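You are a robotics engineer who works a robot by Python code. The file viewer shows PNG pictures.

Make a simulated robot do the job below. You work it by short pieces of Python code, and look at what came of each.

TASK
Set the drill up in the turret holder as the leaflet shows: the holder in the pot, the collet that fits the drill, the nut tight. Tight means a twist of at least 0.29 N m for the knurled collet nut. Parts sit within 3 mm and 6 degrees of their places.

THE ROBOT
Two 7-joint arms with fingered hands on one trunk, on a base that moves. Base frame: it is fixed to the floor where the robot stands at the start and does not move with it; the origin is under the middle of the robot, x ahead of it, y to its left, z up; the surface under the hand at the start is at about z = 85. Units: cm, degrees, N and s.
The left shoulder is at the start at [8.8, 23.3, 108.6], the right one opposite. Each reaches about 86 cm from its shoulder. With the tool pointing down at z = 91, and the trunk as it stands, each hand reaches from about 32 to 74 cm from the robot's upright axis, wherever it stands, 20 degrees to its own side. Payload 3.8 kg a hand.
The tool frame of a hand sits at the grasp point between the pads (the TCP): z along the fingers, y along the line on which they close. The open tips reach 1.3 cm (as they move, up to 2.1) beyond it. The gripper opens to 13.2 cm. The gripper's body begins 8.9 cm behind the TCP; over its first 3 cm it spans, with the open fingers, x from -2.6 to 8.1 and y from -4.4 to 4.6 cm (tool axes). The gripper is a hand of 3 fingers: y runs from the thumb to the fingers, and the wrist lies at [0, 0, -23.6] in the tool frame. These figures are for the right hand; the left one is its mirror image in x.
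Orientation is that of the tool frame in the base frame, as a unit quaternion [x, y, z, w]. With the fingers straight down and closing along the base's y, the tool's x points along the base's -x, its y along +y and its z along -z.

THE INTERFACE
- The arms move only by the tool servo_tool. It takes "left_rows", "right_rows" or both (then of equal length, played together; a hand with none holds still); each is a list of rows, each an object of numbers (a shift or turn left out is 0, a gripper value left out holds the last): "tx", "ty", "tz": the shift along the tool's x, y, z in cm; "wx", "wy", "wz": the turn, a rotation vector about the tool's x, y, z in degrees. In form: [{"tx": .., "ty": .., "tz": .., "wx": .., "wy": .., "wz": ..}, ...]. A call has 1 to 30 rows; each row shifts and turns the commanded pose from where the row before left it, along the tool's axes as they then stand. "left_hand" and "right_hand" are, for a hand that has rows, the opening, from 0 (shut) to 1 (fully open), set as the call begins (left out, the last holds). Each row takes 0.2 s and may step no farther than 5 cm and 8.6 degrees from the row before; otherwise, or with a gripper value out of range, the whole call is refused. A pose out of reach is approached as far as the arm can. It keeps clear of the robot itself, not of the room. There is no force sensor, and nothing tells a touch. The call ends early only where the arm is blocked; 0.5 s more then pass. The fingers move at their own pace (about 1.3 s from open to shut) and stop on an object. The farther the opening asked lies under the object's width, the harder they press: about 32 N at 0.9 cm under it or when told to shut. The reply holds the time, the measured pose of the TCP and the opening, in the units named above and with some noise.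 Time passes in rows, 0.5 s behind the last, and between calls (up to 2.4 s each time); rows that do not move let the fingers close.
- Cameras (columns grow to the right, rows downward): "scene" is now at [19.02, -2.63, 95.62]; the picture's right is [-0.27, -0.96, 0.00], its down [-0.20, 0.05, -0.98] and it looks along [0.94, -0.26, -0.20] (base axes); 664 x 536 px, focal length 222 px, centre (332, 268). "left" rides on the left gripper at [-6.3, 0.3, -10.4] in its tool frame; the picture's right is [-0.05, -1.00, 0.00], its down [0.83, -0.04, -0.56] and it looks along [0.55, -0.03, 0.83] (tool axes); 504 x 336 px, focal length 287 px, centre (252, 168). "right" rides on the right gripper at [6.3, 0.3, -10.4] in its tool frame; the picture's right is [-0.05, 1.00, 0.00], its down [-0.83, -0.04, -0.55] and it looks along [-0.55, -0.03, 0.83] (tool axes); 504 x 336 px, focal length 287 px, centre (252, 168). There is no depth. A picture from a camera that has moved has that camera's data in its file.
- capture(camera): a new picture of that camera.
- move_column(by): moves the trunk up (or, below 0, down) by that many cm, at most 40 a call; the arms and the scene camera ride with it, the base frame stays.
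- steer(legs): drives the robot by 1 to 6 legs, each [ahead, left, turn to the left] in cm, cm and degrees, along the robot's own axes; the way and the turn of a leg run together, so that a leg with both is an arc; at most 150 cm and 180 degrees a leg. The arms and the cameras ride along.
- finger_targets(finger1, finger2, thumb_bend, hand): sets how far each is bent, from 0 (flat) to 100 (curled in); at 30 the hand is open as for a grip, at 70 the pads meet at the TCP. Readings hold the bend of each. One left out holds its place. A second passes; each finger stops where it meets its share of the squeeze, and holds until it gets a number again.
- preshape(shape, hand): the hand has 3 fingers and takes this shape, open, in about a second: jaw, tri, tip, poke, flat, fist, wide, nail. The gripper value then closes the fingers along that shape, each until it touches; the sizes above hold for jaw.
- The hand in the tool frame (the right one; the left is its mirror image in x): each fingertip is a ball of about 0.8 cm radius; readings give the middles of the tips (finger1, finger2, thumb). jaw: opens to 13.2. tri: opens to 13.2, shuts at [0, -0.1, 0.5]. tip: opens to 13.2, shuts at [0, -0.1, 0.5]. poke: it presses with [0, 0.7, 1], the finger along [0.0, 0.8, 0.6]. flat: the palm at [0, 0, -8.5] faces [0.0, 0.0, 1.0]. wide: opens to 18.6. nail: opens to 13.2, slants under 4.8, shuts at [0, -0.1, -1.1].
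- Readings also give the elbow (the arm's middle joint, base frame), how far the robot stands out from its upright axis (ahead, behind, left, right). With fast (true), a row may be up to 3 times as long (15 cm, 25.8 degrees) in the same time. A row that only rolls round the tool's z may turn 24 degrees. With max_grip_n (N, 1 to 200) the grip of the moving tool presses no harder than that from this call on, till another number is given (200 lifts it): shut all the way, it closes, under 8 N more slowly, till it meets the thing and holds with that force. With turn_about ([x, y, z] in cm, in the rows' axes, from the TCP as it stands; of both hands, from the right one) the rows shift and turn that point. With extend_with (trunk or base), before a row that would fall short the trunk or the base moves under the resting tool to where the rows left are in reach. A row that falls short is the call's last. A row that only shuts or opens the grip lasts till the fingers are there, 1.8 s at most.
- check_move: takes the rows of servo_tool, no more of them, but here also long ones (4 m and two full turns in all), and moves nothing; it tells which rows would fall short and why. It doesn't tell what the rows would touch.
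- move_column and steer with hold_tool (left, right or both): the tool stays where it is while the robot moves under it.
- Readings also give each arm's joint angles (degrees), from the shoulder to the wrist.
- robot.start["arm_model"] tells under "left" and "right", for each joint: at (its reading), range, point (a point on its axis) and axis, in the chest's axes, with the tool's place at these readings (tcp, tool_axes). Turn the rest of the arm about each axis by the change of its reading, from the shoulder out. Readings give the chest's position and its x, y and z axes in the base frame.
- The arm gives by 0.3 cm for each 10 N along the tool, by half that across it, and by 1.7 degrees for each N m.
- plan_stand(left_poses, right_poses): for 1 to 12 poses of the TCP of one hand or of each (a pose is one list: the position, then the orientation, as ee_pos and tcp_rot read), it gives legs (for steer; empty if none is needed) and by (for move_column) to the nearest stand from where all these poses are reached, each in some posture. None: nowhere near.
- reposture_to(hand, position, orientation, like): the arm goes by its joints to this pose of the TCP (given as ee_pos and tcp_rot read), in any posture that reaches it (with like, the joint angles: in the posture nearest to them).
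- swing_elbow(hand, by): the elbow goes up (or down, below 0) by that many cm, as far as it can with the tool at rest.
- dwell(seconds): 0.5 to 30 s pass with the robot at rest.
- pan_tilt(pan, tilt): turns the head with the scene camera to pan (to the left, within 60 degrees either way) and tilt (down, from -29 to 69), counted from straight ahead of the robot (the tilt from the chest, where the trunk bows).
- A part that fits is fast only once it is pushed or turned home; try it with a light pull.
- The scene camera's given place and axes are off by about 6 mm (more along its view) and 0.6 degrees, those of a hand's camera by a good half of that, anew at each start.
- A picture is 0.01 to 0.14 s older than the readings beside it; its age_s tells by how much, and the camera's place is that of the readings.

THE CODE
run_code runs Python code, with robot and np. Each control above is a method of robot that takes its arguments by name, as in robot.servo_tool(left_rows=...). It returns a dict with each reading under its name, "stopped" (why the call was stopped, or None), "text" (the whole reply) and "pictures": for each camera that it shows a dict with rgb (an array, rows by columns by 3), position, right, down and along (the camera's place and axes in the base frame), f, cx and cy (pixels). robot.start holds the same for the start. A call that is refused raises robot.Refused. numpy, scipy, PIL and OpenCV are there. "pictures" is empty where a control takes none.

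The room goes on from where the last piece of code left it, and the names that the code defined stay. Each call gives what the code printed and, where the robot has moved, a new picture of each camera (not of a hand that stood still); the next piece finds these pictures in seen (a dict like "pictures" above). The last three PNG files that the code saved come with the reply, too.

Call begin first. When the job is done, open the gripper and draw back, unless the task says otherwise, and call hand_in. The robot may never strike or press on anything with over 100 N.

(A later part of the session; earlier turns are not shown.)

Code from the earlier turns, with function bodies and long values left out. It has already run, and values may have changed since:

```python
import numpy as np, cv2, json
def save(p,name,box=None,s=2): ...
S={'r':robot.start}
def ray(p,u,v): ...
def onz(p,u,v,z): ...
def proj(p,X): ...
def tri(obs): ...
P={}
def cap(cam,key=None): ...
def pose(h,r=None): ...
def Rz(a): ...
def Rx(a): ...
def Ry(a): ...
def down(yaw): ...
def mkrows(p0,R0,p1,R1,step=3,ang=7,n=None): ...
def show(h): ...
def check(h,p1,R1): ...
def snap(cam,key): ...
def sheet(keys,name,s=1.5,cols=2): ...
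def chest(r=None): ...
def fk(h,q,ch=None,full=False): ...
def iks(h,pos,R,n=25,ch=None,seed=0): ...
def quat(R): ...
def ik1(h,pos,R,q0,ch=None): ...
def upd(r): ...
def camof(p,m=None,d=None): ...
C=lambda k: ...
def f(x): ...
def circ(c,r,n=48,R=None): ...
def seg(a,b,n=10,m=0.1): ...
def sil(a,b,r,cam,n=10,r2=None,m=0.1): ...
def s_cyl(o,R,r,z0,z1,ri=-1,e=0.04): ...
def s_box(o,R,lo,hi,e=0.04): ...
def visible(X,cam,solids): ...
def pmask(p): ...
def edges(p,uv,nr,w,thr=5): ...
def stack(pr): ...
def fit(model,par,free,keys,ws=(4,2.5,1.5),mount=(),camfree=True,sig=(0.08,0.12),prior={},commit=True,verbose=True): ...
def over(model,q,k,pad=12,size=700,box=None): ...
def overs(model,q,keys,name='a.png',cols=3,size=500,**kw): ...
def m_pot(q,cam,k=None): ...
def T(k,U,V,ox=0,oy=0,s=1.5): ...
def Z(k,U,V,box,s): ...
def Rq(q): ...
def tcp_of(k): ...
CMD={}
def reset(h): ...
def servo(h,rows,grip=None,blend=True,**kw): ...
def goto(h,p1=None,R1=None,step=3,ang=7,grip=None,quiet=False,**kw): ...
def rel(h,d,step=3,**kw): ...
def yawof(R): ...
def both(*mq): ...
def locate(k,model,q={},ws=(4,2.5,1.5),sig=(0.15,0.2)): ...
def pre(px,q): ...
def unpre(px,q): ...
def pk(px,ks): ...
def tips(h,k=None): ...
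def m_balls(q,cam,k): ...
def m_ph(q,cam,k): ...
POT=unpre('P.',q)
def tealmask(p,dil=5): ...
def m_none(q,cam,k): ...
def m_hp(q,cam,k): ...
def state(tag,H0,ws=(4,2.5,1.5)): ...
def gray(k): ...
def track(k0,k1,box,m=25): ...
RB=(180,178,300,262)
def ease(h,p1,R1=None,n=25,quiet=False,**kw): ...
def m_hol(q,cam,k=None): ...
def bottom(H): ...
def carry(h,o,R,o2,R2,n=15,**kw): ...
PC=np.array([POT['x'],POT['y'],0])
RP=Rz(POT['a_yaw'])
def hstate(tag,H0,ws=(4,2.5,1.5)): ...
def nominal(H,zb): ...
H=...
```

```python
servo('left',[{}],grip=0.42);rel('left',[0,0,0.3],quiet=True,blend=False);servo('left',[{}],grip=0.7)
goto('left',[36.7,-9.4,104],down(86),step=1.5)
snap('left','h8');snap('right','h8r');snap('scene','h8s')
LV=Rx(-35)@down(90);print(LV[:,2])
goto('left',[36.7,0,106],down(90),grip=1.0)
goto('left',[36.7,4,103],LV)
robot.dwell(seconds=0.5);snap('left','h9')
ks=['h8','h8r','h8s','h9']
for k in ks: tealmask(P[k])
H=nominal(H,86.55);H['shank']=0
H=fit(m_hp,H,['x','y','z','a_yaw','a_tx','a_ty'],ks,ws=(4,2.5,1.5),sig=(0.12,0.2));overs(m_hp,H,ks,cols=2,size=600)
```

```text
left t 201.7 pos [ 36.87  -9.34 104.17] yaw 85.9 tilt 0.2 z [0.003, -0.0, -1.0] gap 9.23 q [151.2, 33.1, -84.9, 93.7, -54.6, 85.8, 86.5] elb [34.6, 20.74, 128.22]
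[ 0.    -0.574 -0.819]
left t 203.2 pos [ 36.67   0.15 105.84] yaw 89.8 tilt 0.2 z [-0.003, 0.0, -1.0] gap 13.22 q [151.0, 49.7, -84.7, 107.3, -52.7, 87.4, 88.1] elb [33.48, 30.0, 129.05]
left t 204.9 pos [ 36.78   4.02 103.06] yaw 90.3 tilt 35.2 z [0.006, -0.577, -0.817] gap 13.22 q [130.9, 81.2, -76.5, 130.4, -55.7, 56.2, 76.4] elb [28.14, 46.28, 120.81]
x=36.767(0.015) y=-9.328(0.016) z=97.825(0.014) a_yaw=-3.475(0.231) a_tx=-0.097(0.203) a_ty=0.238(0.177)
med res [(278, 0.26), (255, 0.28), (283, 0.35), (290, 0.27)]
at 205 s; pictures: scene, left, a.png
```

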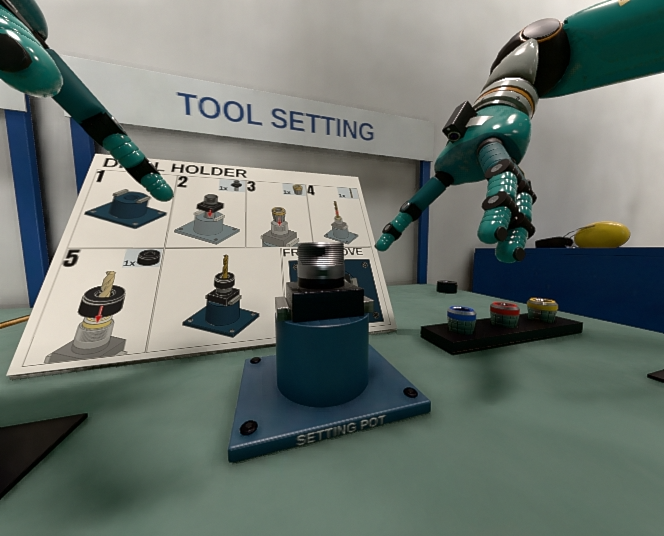

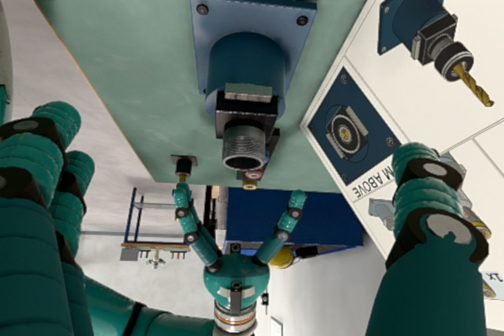

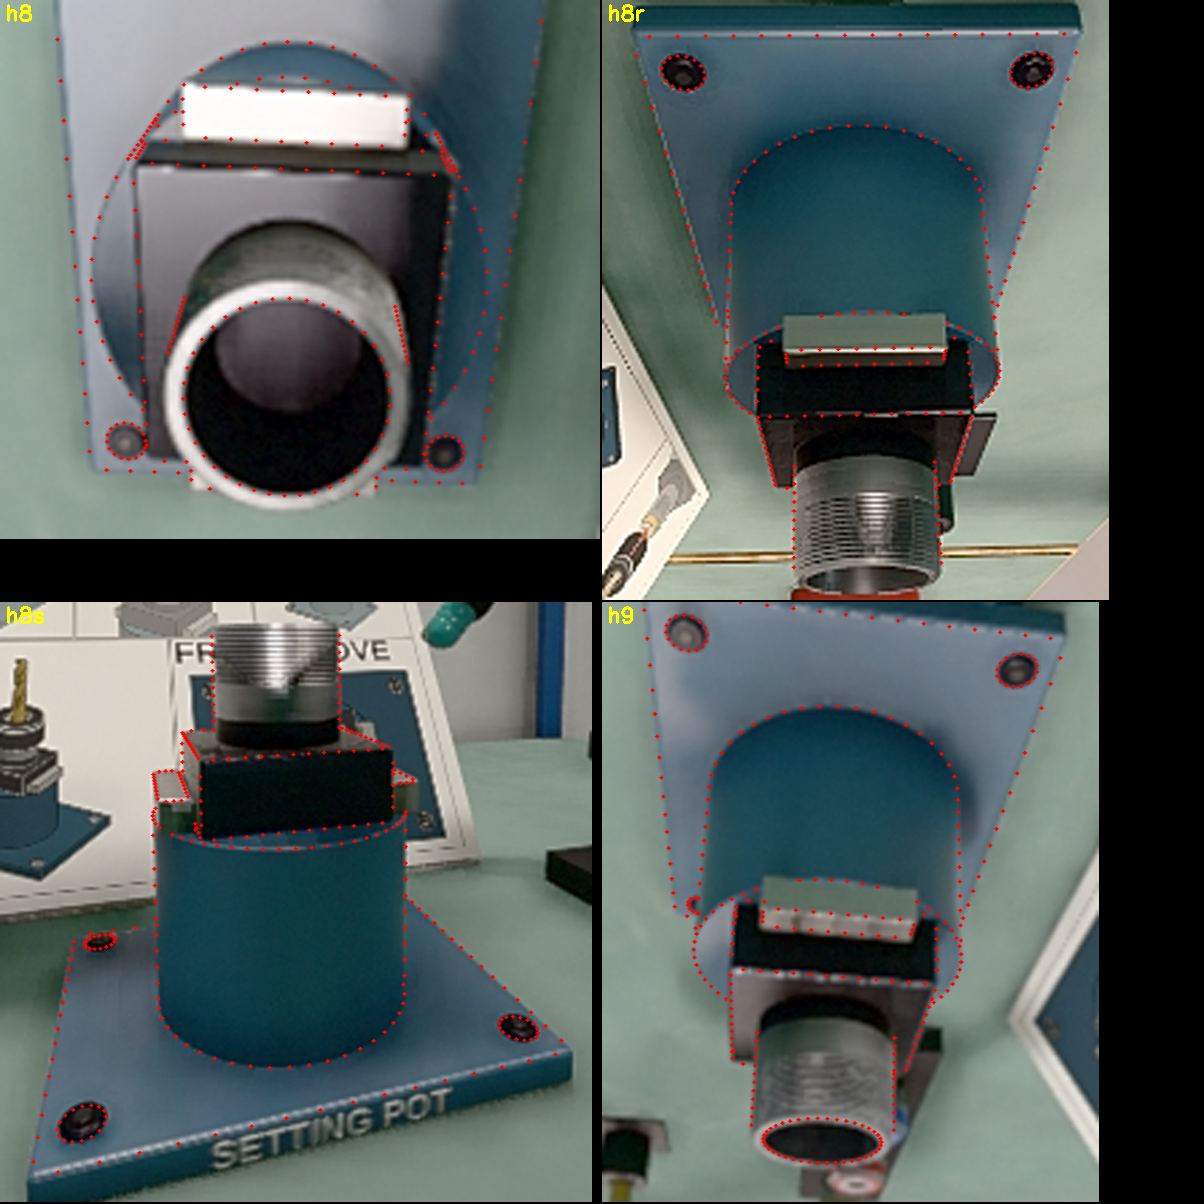

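```python
HS=dict(H);HS.update(a_tx=0,a_ty=0)
goto('right',[38,-27,105],down(120))
goto('right',[40,-44.5,100],down(180))
robot.dwell(seconds=0.5);snap('right','c1')
goto('right',[41,-41,94.5],down(180))
robot.dwell(seconds=0.5);snap('right','c2')
upd(robot.pan_tilt(pan=-50,tilt=10));snap('scene','cs')
save(P['c1'],'a.png',None,3);save(P['c2'],'b.png',None,3);save(P['cs'],'c.png',(270,170,520,330),6)
```

```text
right t 207.3 pos [ 37.87 -26.96 105.26] yaw 120.0 tilt 0.3 z [-0.004, 0.0, -1.0] gap 13.2 q [128.6, 94.1, -67.4, 121.2, -58.6, 104.7, 31.2] elb [22.09, -50.77, 120.0]
right t 209.5 pos [ 40.14 -44.46 100.08] yaw -179.7 tilt 0.2 z [-0.004, -0.0, -1.0] gap 13.2 q [111.9, 113.1, -69.7, 109.0, -69.4, 99.6, -65.6] elb [12.73, -54.32, 117.8]
right t 211.0 pos [ 41.22 -40.9   94.5 ] yaw -179.9 tilt 0.2 z [-0.002, -0.002, -1.0] gap 13.2 q [106.7, 109.8, -72.2, 115.4, -72.5, 90.1, -58.5] elb [14.35, -53.84, 117.27]
  >> cut short: leg 1
at 213 s; pictures: scene, right, a.png, b.png, c.png
```

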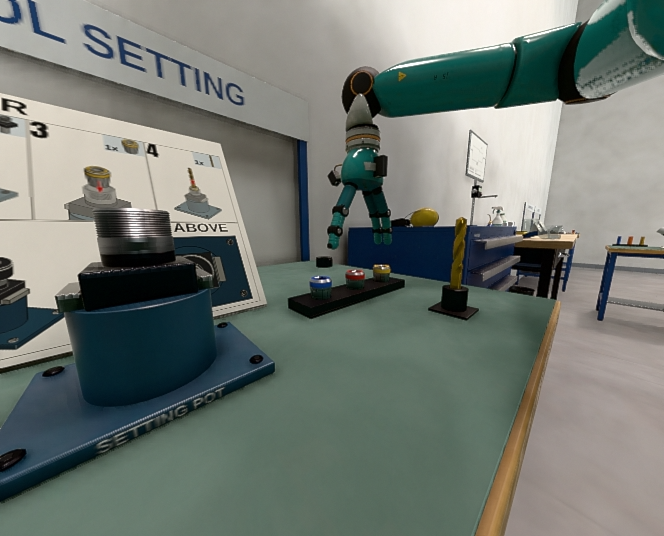

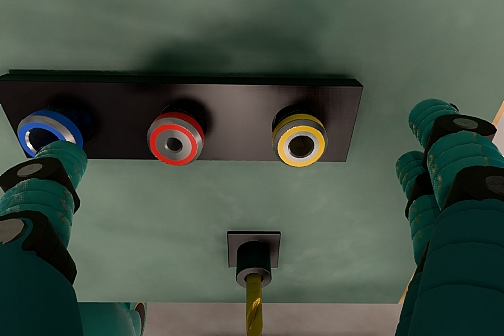

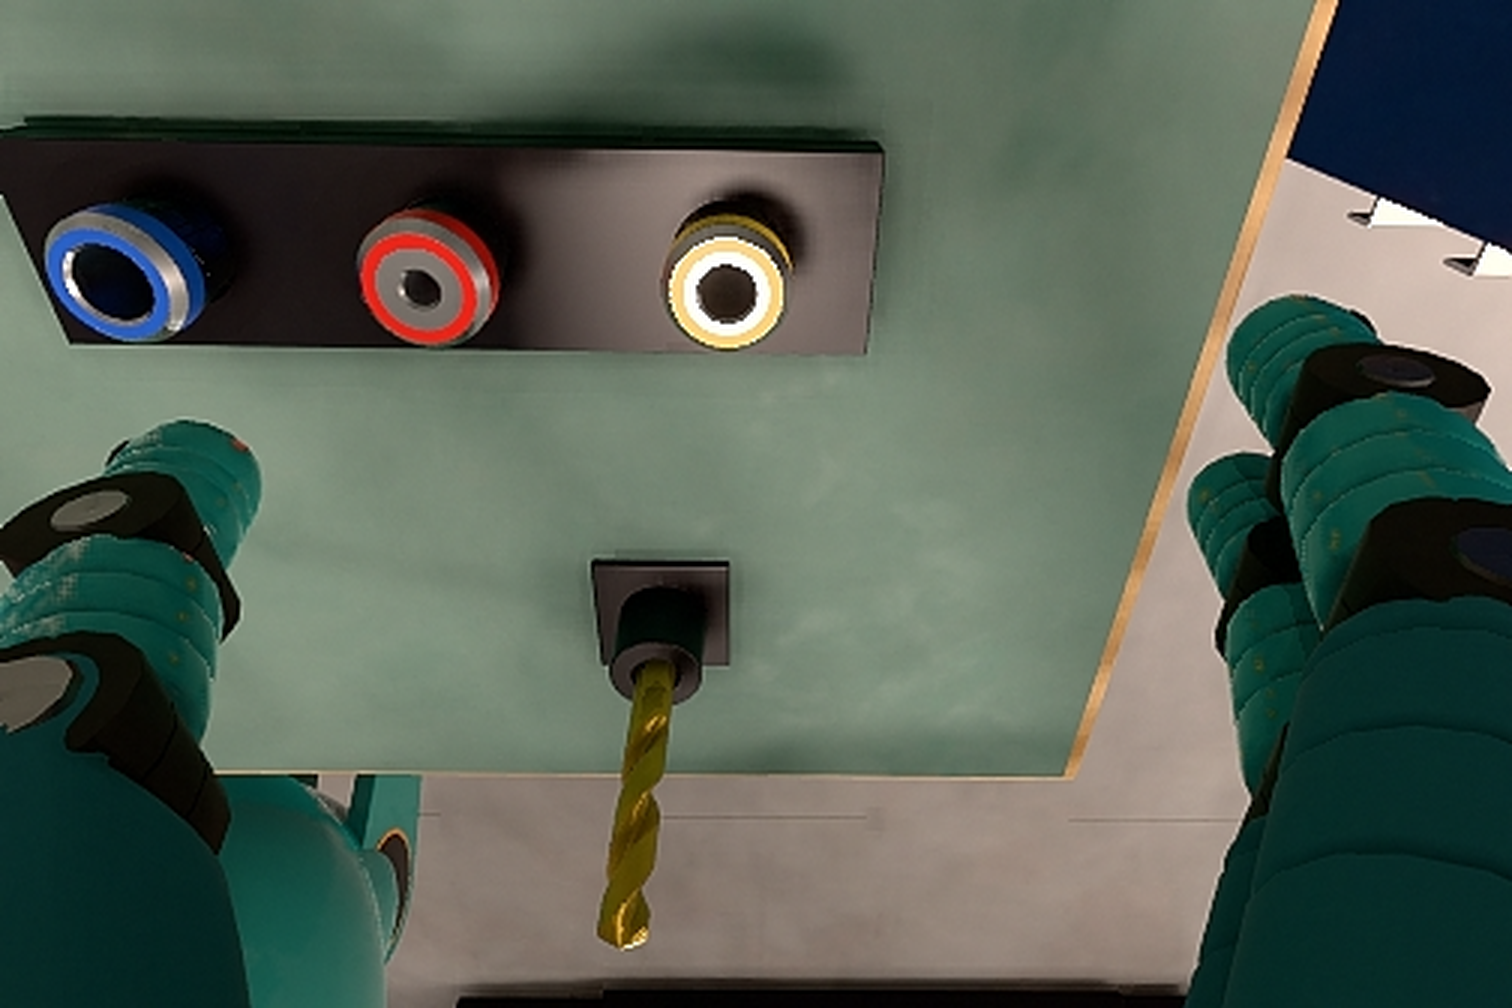

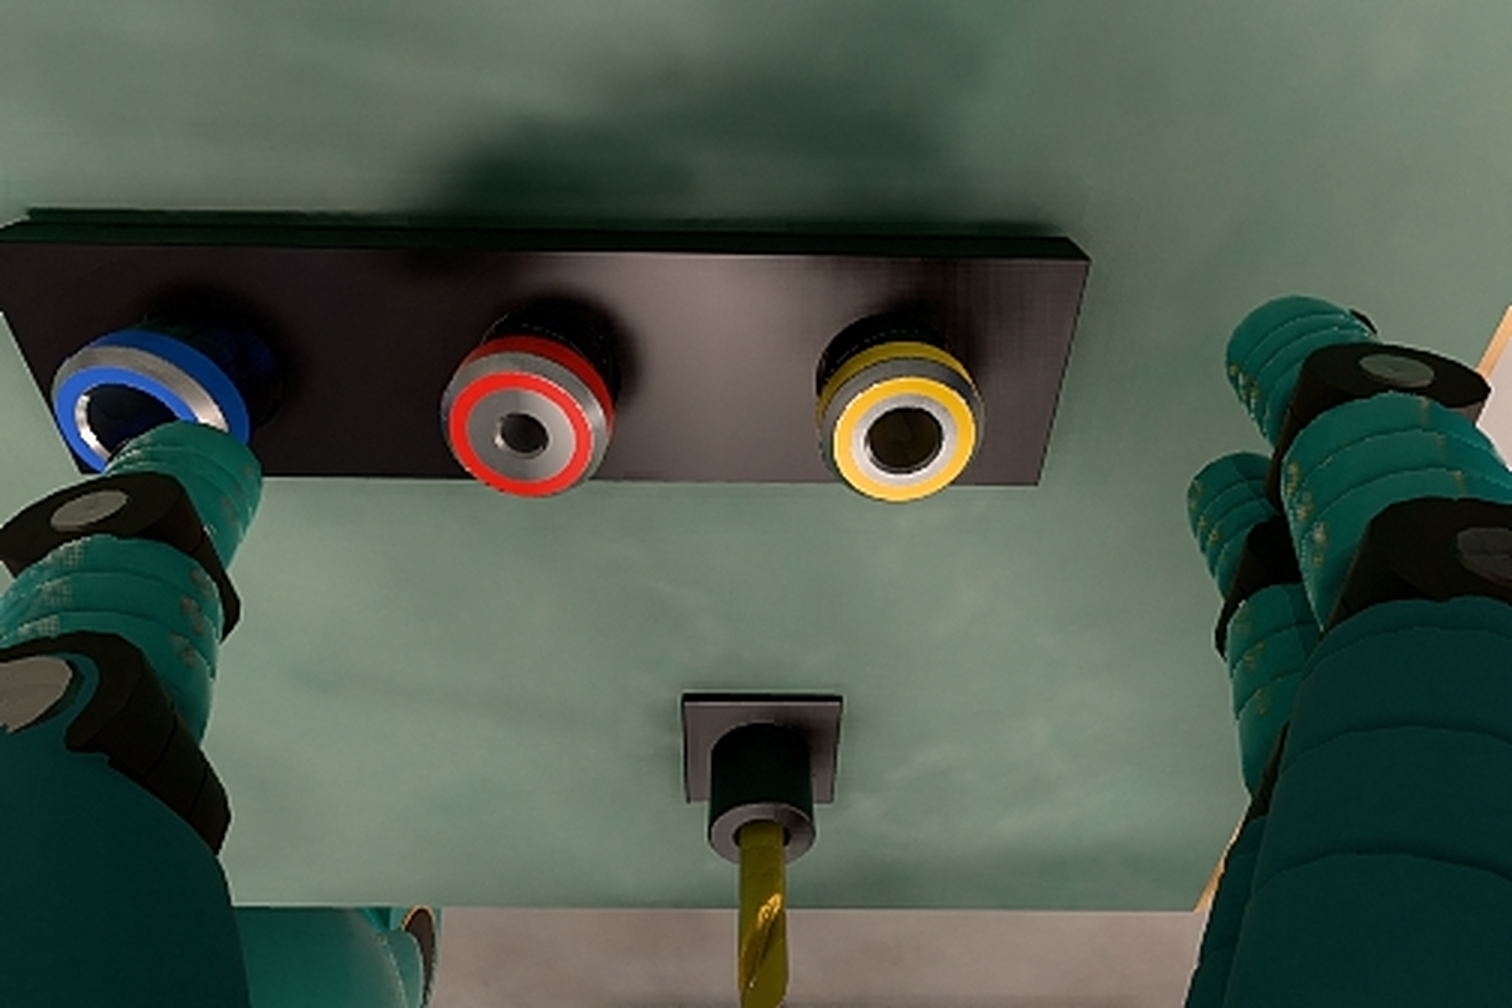

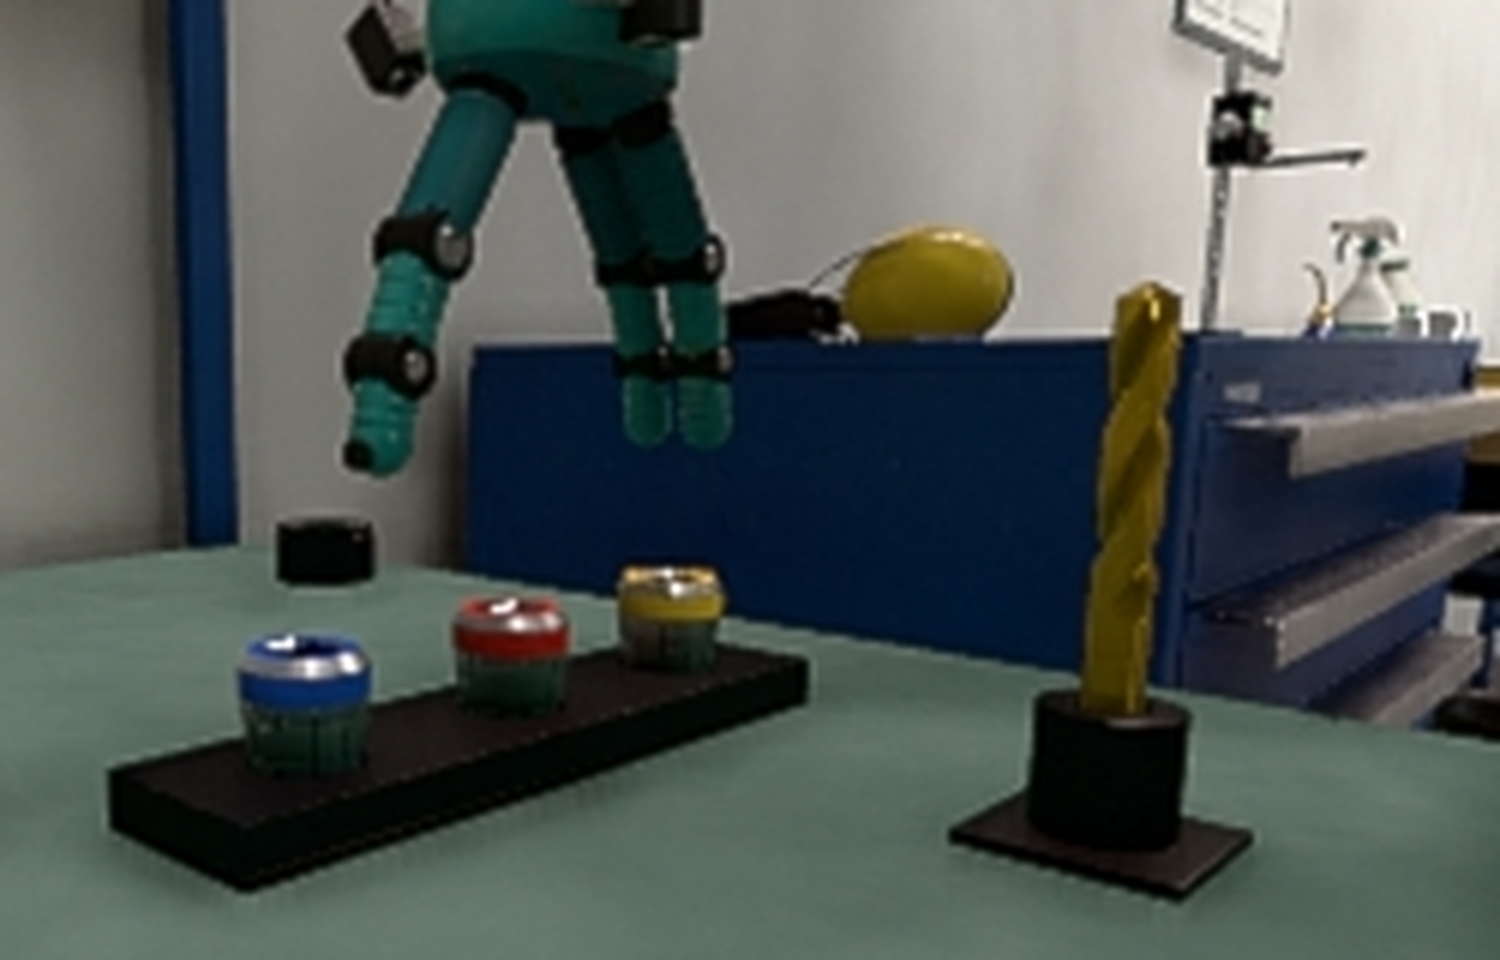

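```python
b=(270,170)
locate('cs',m_hp,HS)
cen={}
for n,o in {'y':[(726,293),(904,438),(460,226),(671,572)],'r':[(420,288),(522,432),(797,235),(511,603)],'b':[(111,281),None,(1132,237),(303,643)]}.items():
    ob=[Z(k,*uv,(0,0),3) for k,uv in zip(['c1','c2','R1'],o[:3]) if uv]+[Z('cs',*o[3],b,6)]
    X,e=tri(ob);cen[n]=X;print(n,X,e)
print('drill tip',tri([Z('c1',628,942,(0,0),3),Z('cs',1150,283,b,6),(C('R5'),385,254),(C('R3'),380,139)]))
print('drill stand top',tri([Z('c1',654,674,(0,0),3),Z('c2',762,833,(0,0),3),Z('cs',1113,707,b,6)]))
def m_col(q,cam,k=None):
    o=np.array([q['x'],q['y'],q['z']]);R=Rq(q);W=lambda *v:o+R@np.array(v,float)
    steep=(cam[2]-o[2])>0.6*np.linalg.norm(cam[:2]-o[:2]);kk=P[k].setdefault('steepc',steep) if k else steep
    pr=[sil(W(0,0,-q['z1']),W(0,0,-q['z2']),q['rh'],cam,4,m=0.25),circ(W(0,0,-q['z2']),q['rh'],30,R),circ(W(0,0,-q['z1']),q['rh'],30,R),circ(o,q['rt'],30,R)]
    if kk: pr+=[circ(o,q['rm'],24,R),circ(W(0,0,-0.1),q['rb'],24,R)]
    pr+=[sil(W(0,0,-q['z2']),W(0,0,-q['L']),q['r1'],cam,10,r2=q['r2'])]
    if q.get('free'): pr+=[circ(W(0,0,-q['L']),q['r2'],30,R)]
    so=[s_cyl(o,R,q['rh'],-q['z2'],-q['z1'],q['rb']),s_cyl(o,R,q['rt'],-q['z1']-.1,0,q['rb']+.1),s_cyl(o,R,q['r2'],-q['L'],-q['z2']+.1,q['rb'])]
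    return pr,so
COL={}
for n,rb in [('y',0.65),('r',0.43),('b',0.9)]:
    q=dict(x=cen[n][0],y=cen[n][1],z=cen[n][2],z1=0.35,z2=1.05,rh=1.67,rt=1.38,rm=1.05,rb=rb,L=2.9,r1=1.58,r2=1.38)
    ks=['c1','c2','R1','R2','R5','cs'] if n!='b' else ['c1','R1','R2','R5','cs']
    COL[n]=fit(m_col,q,['x','y','z','z1','z2','rh','rt','rm','rb','r1','r2'],ks,ws=(2.5,2,1.5),commit=(n=='y'))
overs(m_col,COL['y'],['c1','c2','R1','R2','R5','cs'],size=450,pad=5)
```

```text
cs n 271 d [-0.016  0.001  0.035 -0.159  0.111 -0.072]
y [ 38.503 -43.972  89.493] [[-0.4, 1.1], [-0.3, 1.0], [-1.4, 1.6], [-0.3, 0.6]]
r [ 39.034 -36.559  89.493] [[-0.8, 0.6], [0.2, 0.7], [-1.1, 1.0], [-0.1, 0.4]]
b [ 39.509 -29.124  89.454] [[-1.1, 1.3], [-1.1, 1.7], [0.2, 0.6]]
drill tip (array([ 24.798, -40.616,  97.819]), [[-2.5, 0.5], [0.0, 1.1], [2.5, 0.5], [-0.1, 0.4]])
drill stand top (array([ 24.758, -40.601,  88.422]), [[0.2, 0.7], [0.0, 0.0], [-0.5, 0.3]])
x=38.493(0.042) y=-43.987(0.047) z=89.463(0.078) z1=0.384(0.021) z2=1.113(0.029) rh=1.632(0.008) rt=1.383(0.007) rm=1.047(0.007) rb=0.739(0.008) r1=1.640(0.020) r2=1.280(0.014)
med res [(150, 0.17), (145, 0.19), (150, 0.15), (152, 0.2), (144, 0.22), (89, 0.21)]
x=38.969(0.042) y=-36.517(0.042) z=89.419(0.073) z1=0.349(0.021) z2=1.120(0.030) rh=1.636(0.007) rt=1.386(0.007) rm=1.052(0.007) rb=0.472(0.008) r1=1.635(0.018) r2=1.373(0.016)
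med res [(146, 0.18), (145, 0.19), (150, 0.16), (150, 0.1), (150, 0.2), (88, 0.26)]
x=39.476(0.048) y=-29.054(0.050) z=89.403(0.077) z1=0.338(0.020) z2=1.094(0.028) rh=1.640(0.008) rt=1.388(0.008) rm=0.980(0.010) rb=0.940(0.009) r1=1.645(0.020) r2=1.330(0.019)
med res [(143, 0.26), (147, 0.24), (151, 0.2), (147, 0.19), (92, 0.21)]
at 213 s; pictures: a.png
```

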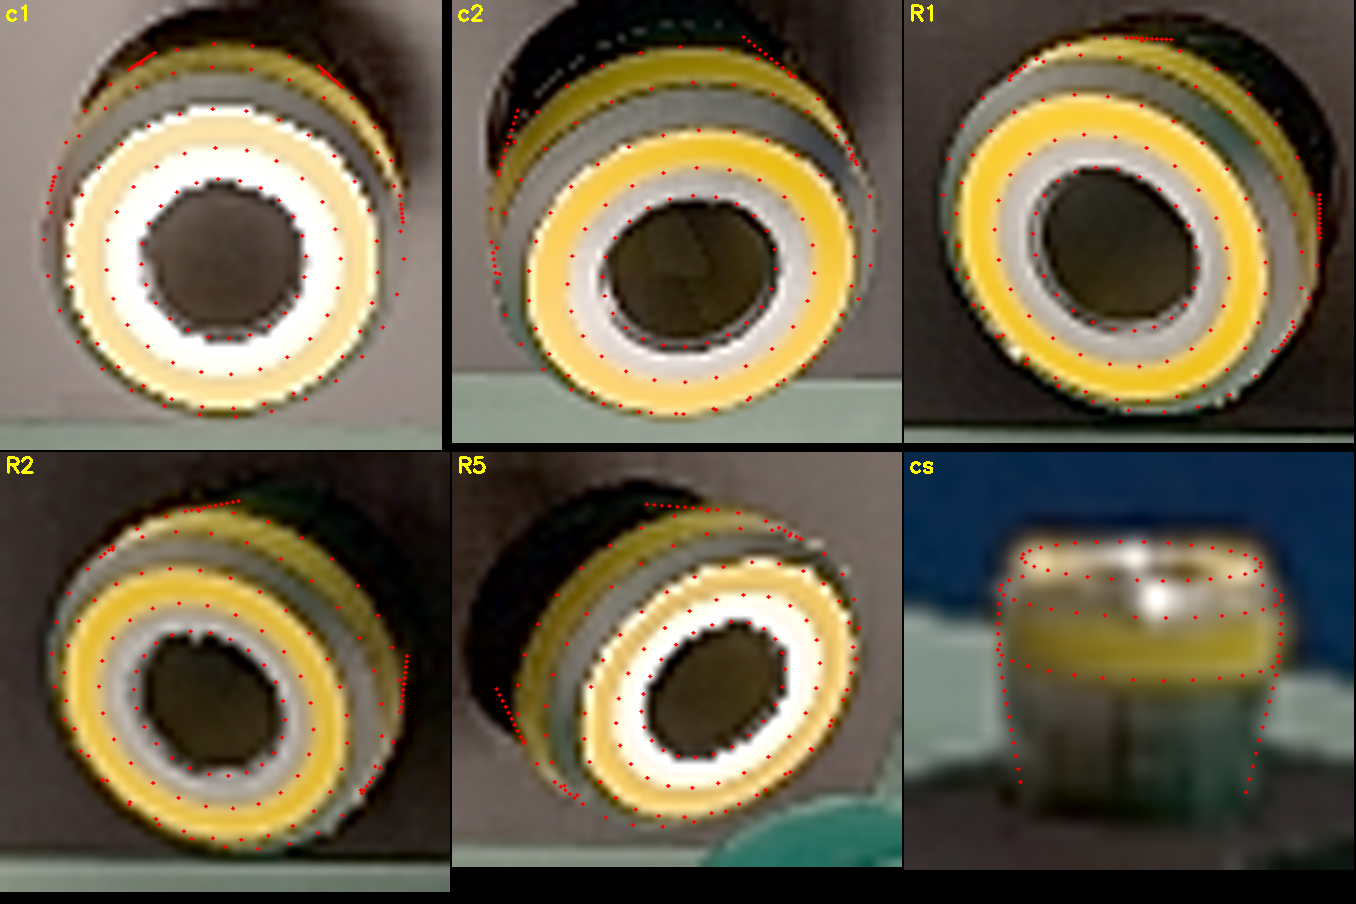

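```python
Y=dict(COL['y']);Y.update(r2=1.35,r1=1.62)
goto('right',[39,-43,98],down(180),grip=0.45)
goto('right',[Y['x'],Y['y'],95],down(90))
goto('right',[Y['x'],Y['y'],92],down(90),step=1)
robot.dwell(seconds=0.5);snap('right','c3');tealmask(P['c3'])
Y=fit(m_col,Y,['x','y','z'],['c1','c2','R1','R2','R5','c3'],ws=(4,2.5,1.5))
print(tcp_of('c3')[0],CMD['right'][0]);overs(m_col,Y,['c3'],size=600,pad=25)
```

```text
right t 213.6 pos [ 38.91 -42.9   98.03] yaw -179.8 tilt 0.1 z [-0.002, -0.0, -1.0] gap 9.78 q [108.4, 115.1, -69.2, 114.9, -69.3, 95.1, -62.5] elb [11.41, -54.6, 117.85]
right t 216.8 pos [ 38.55 -43.89  94.98] yaw 89.8 tilt 0.3 z [0.004, 0.001, -1.0] gap 5.91 q [98.4, 117.5, -66.3, 116.6, -70.1, 88.1, 25.2] elb [10.18, -54.17, 118.65]
right t 217.8 pos [ 38.54 -44.09  91.89] yaw 90.2 tilt 0.2 z [0.003, 0.003, -1.0] gap 5.91 q [102.6, 117.0, -75.6, 118.1, -73.3, 83.6, 25.3] elb [10.46, -54.3, 118.17]
x=38.512(0.039) y=-44.006(0.039) z=89.441(0.047)
med res [(150, 0.16), (145, 0.2), (150, 0.17), (152, 0.2), (144, 0.22), (148, 0.26)]
[ 38.359 -43.991  91.967] [ 38.501 -44.005  91.981]
at 218 s; pictures: scene, right, a.png
```

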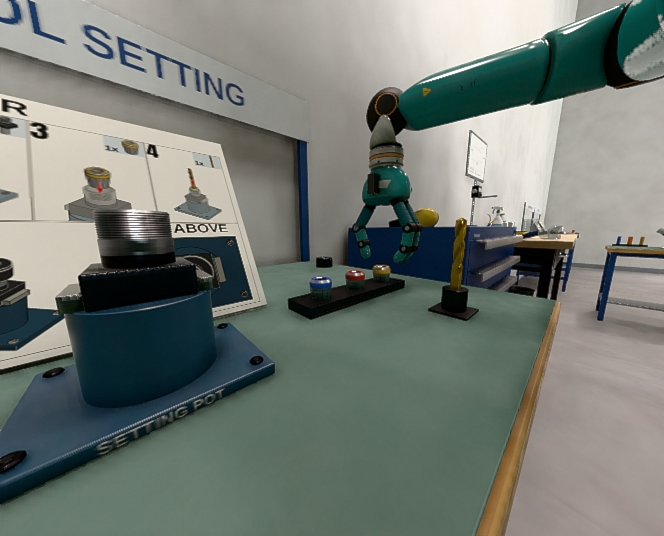

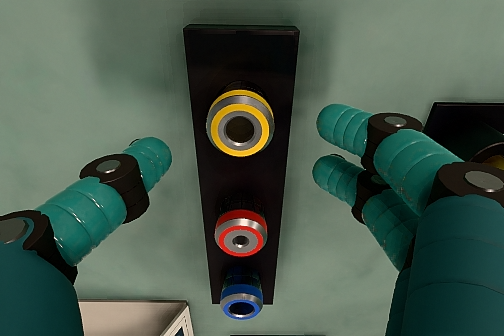

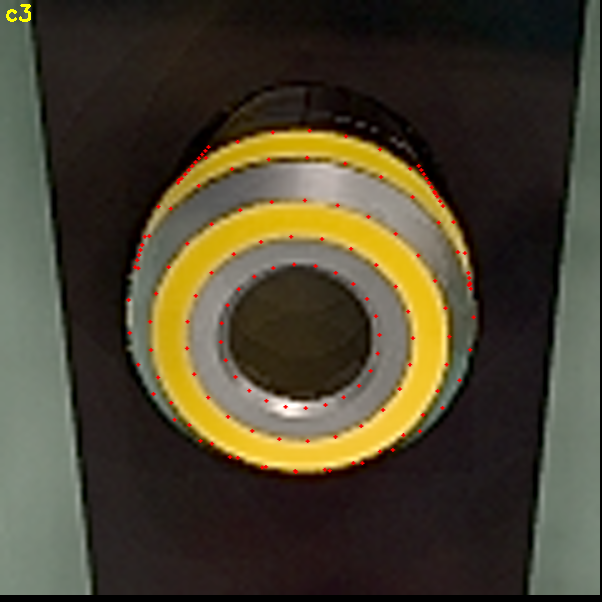

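```python
t,R=tcp_of('c3')
rel('right',np.array([Y['x']+0.08,Y['y'],Y['z']-0.15])-t,step=0.6)
robot.dwell(seconds=0.5);snap('right','c4');tealmask(P['c4']);locate('c4',m_col,Y)
overs(both((m_col,Y),(m_balls,None)),{'balls':tips('right','c4')},['c4'],size=1200,pad=25)
```

```text
right t 219.5 pos [ 38.58 -44.12  89.27] yaw 90.2 tilt 0.2 z [0.003, 0.003, -1.0] gap 5.91 q [99.8, 116.3, -77.5, 119.0, -75.4, 79.0, 25.8] elb [10.89, -54.22, 117.57]
c4 n 136 tcp [ 38.455 -43.94   89.274] yaw 90.23 z [ 0.004  0.003 -1.   ] d [-0.051  0.038  0.041  0.063 -0.008  0.01 ]
at 220 s; pictures: scene, right, a.png
```

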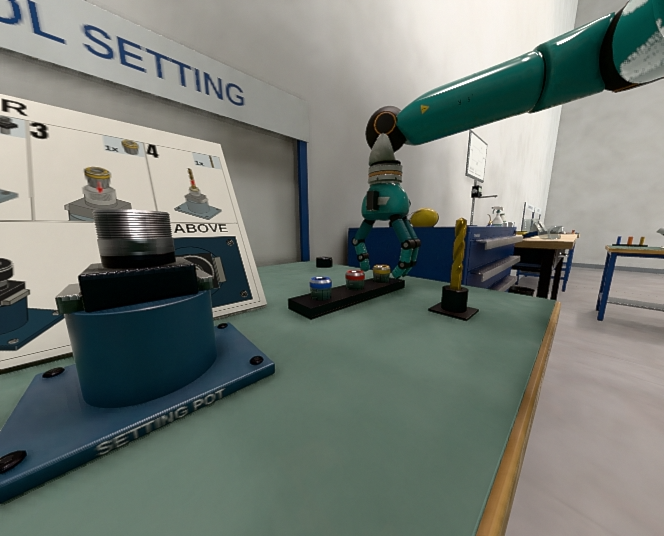

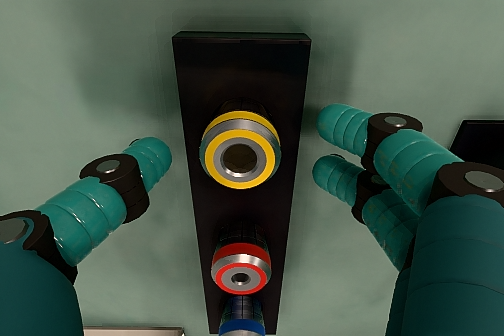

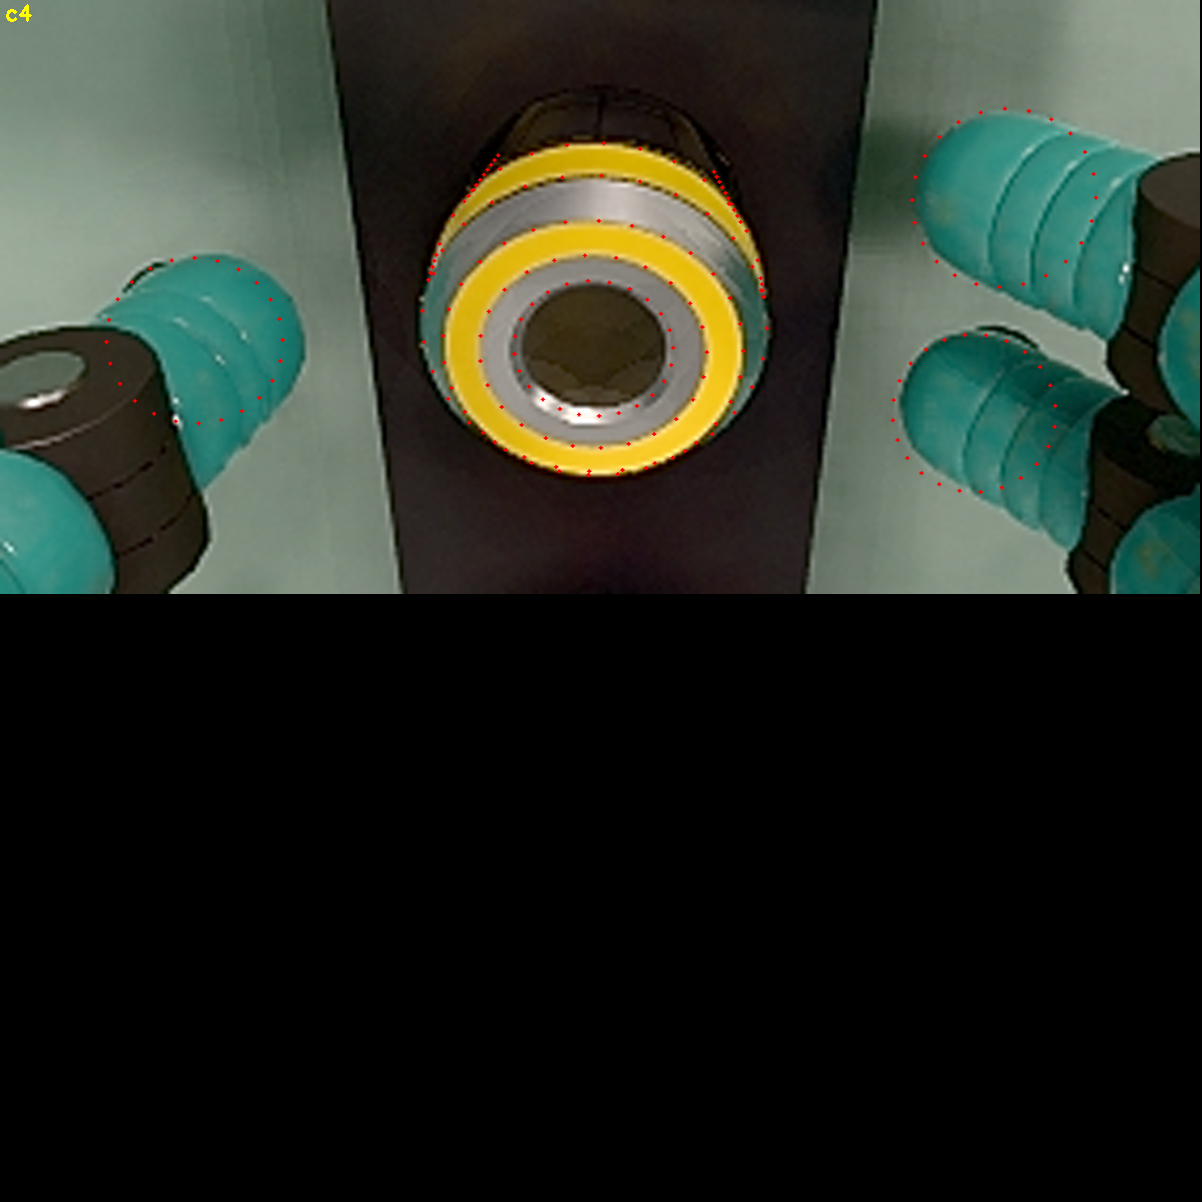

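```python
rel('right',[0.22,-0.05,0],quiet=True,blend=False)
servo('right',[{}],grip=0.3)
servo('right',[{}]*5,grip=0.0,max_grip_n=4);r=servo('right',[{}]*4,grip=0.0,max_grip_n=12);print(r['right_finger_gap'],r['right_fingertips'])
snap('right','c5')
rel('right',[0,0,1.5],step=0.2);snap('right','c6');CB=(200,118,280,192);print(track('c5','c6',CB))
rel('right',[0,0,4],step=0.6);snap('right','c7');print(track('c5','c7',CB));snap('scene','c7s');save(P['c7s'],'a.png',(300,170,460,320),6)
```

```text
2.42 [[1.22, 2.0, 0.51], [-1.18, 1.88, 0.5], [0.02, -2.15, 0.38]]
right t 226.3 pos [ 38.99 -44.12  90.84] yaw 90.2 tilt 0.3 z [0.004, 0.001, -1.0] gap 2.42 q [100.7, 116.3, -75.5, 118.1, -74.1, 81.8, 25.6] elb [10.48, -53.96, 117.98]
[ 0.03 -0.05  0.99]
right t 228.0 pos [ 38.94 -44.03  94.86] yaw 90.2 tilt 0.3 z [0.004, 0.001, -1.0] gap 2.42 q [103.1, 116.4, -70.7, 115.8, -71.1, 88.7, 25.3] elb [10.97, -54.09, 118.32]
[ 0.07 -0.07  0.9 ]
at 228 s; pictures: scene, right, a.png
```

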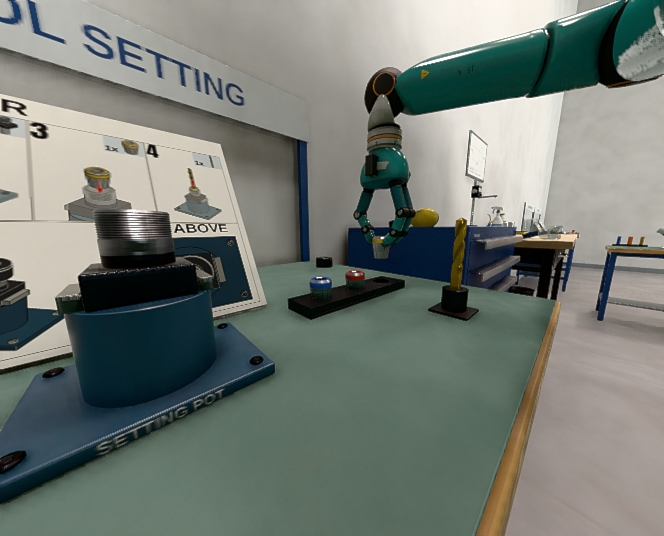

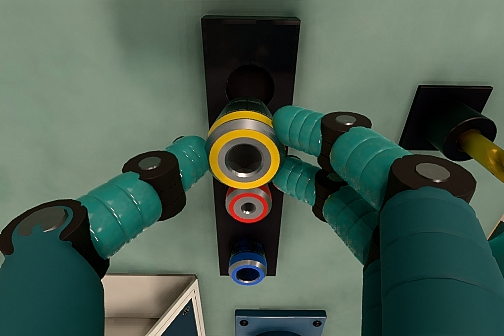

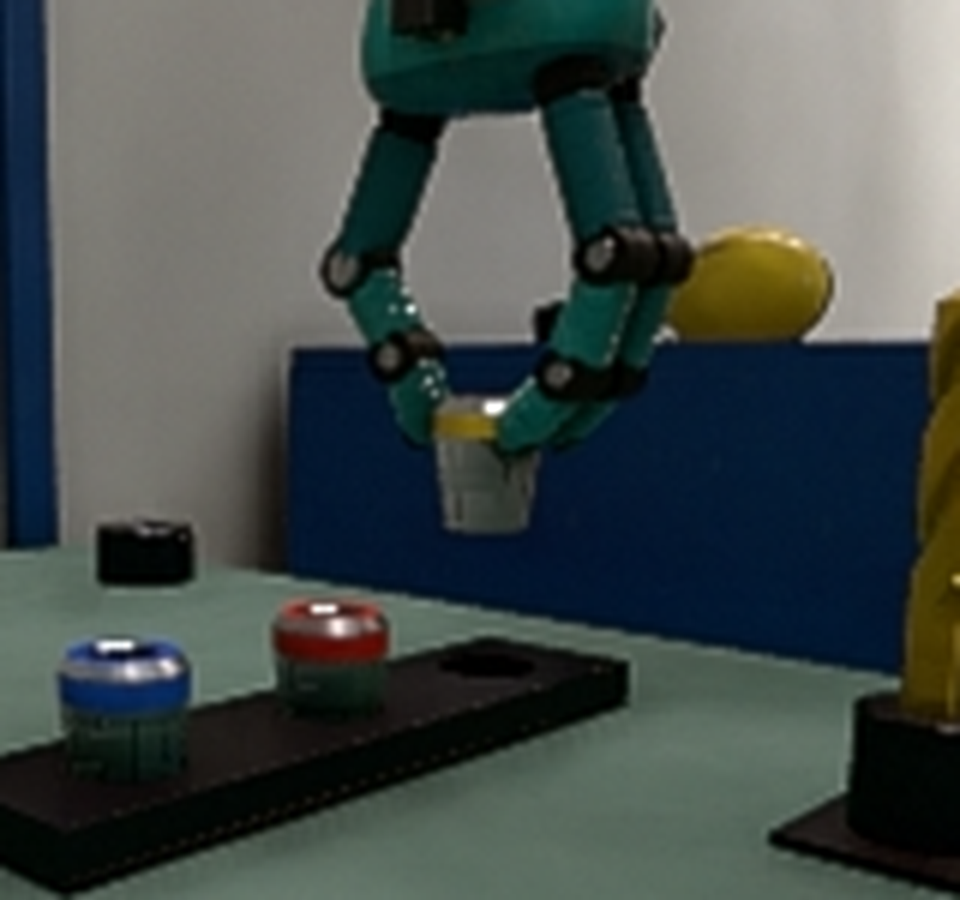

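```python
goto('right',[38.5,-40,104],down(90),step=1.5)
ease('right',[HS['x']+0.2,HS['y'],103.0],down(90),n=22)
goto('left',[36.7,1.5,103],LV,step=1)
upd(robot.pan_tilt(pan=-20,tilt=0))
def three(tag):
    ks=[tag+'r',tag+'s',tag+'l']
    snap('right',ks[0]);snap('scene',ks[1]);snap('left',ks[2])
    for k in ks: tealmask(P[k],3)
    return ks
ks=three('c8');print(track('c5',ks[0],CB))
def m_fix(q,cam,k):
    a,b=m_hol(HS,cam,k);c,d=m_pot(POT,cam,k);return a+c,b+d
def m_fc(q,cam,k):
    a,b=m_col(q,cam,k);c,d=m_fix(q,cam,k);return a+c,b+d
for k in ks: locate(k,m_fix)
Yh=dict(Y);Yh.update(x=HS['x'],y=HS['y'],z=103.1,L=4.0,r2=1.25,free=1,a_tx=0,a_ty=0)
Yh=fit(m_fc,Yh,['x','y','z','a_tx','a_ty','L','r2','r1'],ks,ws=(6,4,2.5,1.5),sig=(0.12,0.2))
overs(m_col,Yh,ks,size=500,pad=25)
```

```text
right t 229.8 pos [ 38.6  -39.99 104.11] yaw 90.1 tilt 0.4 z [-0.003, -0.006, -1.0] gap 2.42 q [110.4, 110.2, -58.2, 113.1, -64.8, 106.3, 34.9] elb [13.7, -53.71, 118.42]
right t 234.5 pos [ 37.13  -9.32 103.03] yaw 90.1 tilt 0.4 z [-0.003, -0.006, -1.0] gap 2.42 q [128.6, 61.9, -63.1, 119.5, -61.9, 100.1, 90.9] elb [35.12, -38.14, 120.21]
left t 235.5 pos [ 36.79   1.66 103.03] yaw 90.0 tilt 35.1 z [0.002, -0.574, -0.819] gap 13.22 q [132.2, 76.3, -76.8, 129.2, -58.0, 55.1, 80.7] elb [29.99, 44.47, 121.44]
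[-0.06 -0.09  0.79]
c8r n 241 tcp [ 37.031  -9.226 102.997] yaw 90.10 z [-0.006 -0.008 -1.   ] d [-0.009  0.07   0.038 -0.219  0.067  0.054]
c8s n 279 d [ 0.036 -0.052 -0.003 -0.014 -0.015 -0.026]
c8l n 247 tcp [ 36.628   1.666 103.082] yaw 90.00 z [-0.001 -0.575 -0.818] d [-0.105 -0.02  -0.022  0.023  0.241 -0.153]
x=36.907(0.014) y=-9.313(0.015) z=103.232(0.016) a_tx=-0.907(0.268) a_ty=0.103(0.226) L=4.033(0.022) r2=1.190(0.014) r1=1.647(0.019)
med res [(362, 0.28), (353, 0.39), (336, 0.34)]
at 237 s; pictures: scene, right, left, a.png
```

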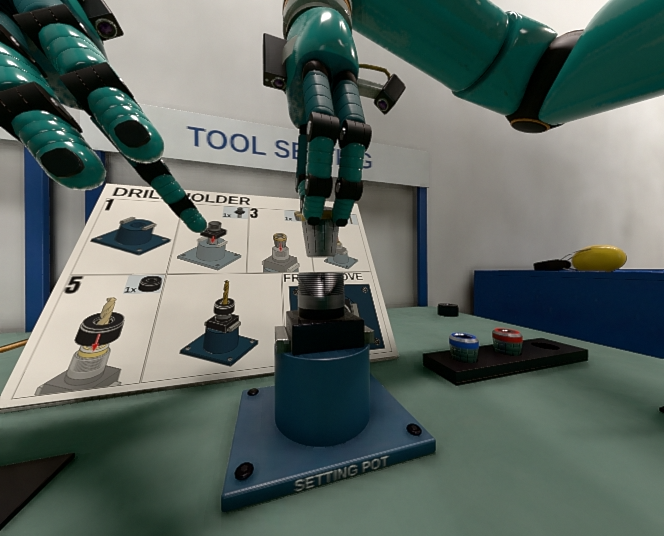

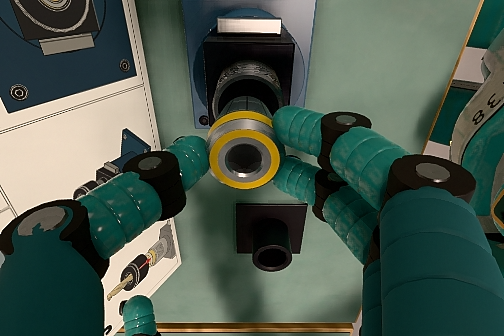

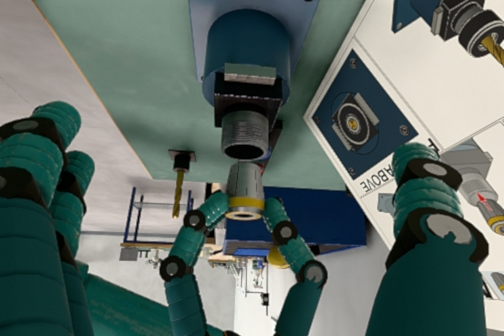

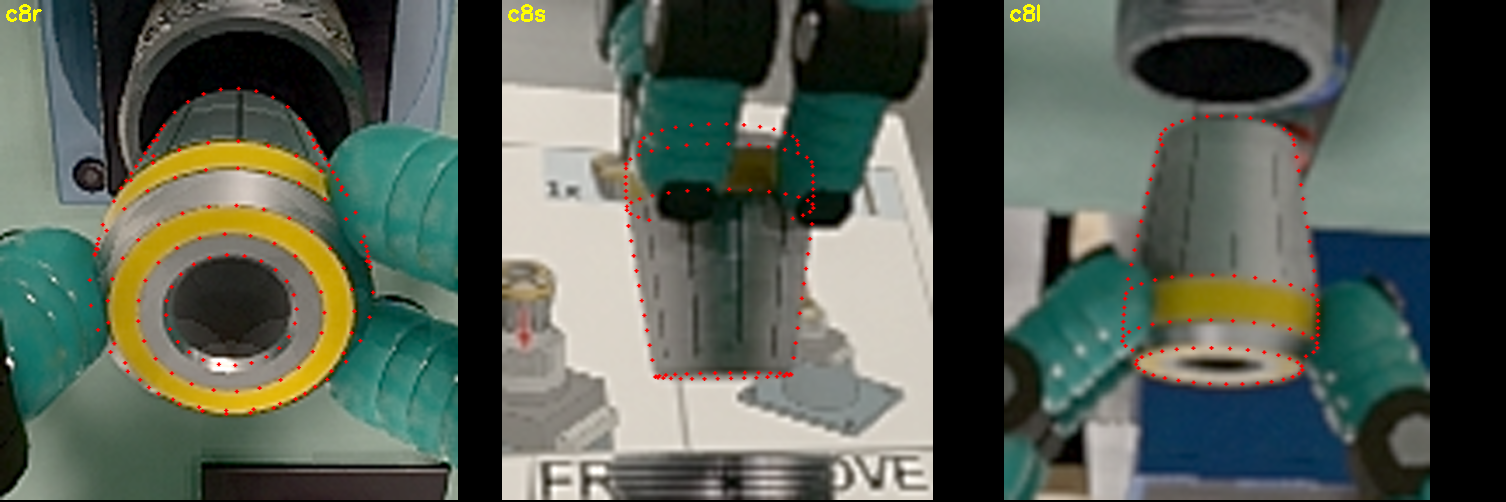

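```python
HC=np.array([HS['x'],HS['y'],0])
def top(q): return np.array([q['x'],q['y'],q['z']])
def cstate(tag,Y0,z,ws=(4,2.5,1.5)):
    ks=three(tag);q=dict(Y0);q.update(x=HS['x'],y=HS['y'],z=z,a_tx=0,a_ty=0)
    q=fit(m_fc,q,['x','y','z','a_tx','a_ty'],ks,ws=ws,sig=(0.12,0.2),verbose=False)
    print(tag,top(q)-HC,round(q['a_tx'],2),round(q['a_ty'],2),'tcp',tcp_of(ks[0])[0],S['r']['right_finger_gap'],track('c5',ks[0],CB));S['ks']=ks
    return q
carry('right',top(Yh),Rq(Yh),HC+[0,0,100.6],np.eye(3),n=14,blend=False)
Yh=cstate('c9',Yh,100.6)
carry('right',top(Yh),np.eye(3),HC+[0,0,99.25],np.eye(3),n=12,blend=False)
Yh=cstate('c10',Yh,99.25);overs(m_col,Yh,S['ks'],size=500,pad=25)
```

```text
right t 240.0 pos [ 36.78  -9.21 100.28] yaw 90.2 tilt 0.8 z [0.003, 0.014, -1.0] gap 2.48 q [125.4, 62.6, -63.8, 123.2, -65.2, 96.8, 92.0] elb [35.03, -38.9, 118.57]
c9 [ -0.147   0.008 100.512] -0.06 -1.67 tcp [ 36.807  -9.249 100.293] 2.48 [ 1.41 -0.01  0.77]
right t 242.5 pos [36.98 -9.39 99.25] yaw 90.2 tilt 0.7 z [0.001, 0.013, -1.0] gap 2.44 q [124.2, 62.6, -64.3, 123.8, -66.4, 96.1, 92.0] elb [35.53, -39.07, 118.22]
c10 [ 0.012 -0.01  99.516] -0.55 -0.28 tcp [36.916 -9.277 99.325] 2.44 [ 0.31 -0.01  0.77]
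at 243 s; pictures: scene, right, a.png
```

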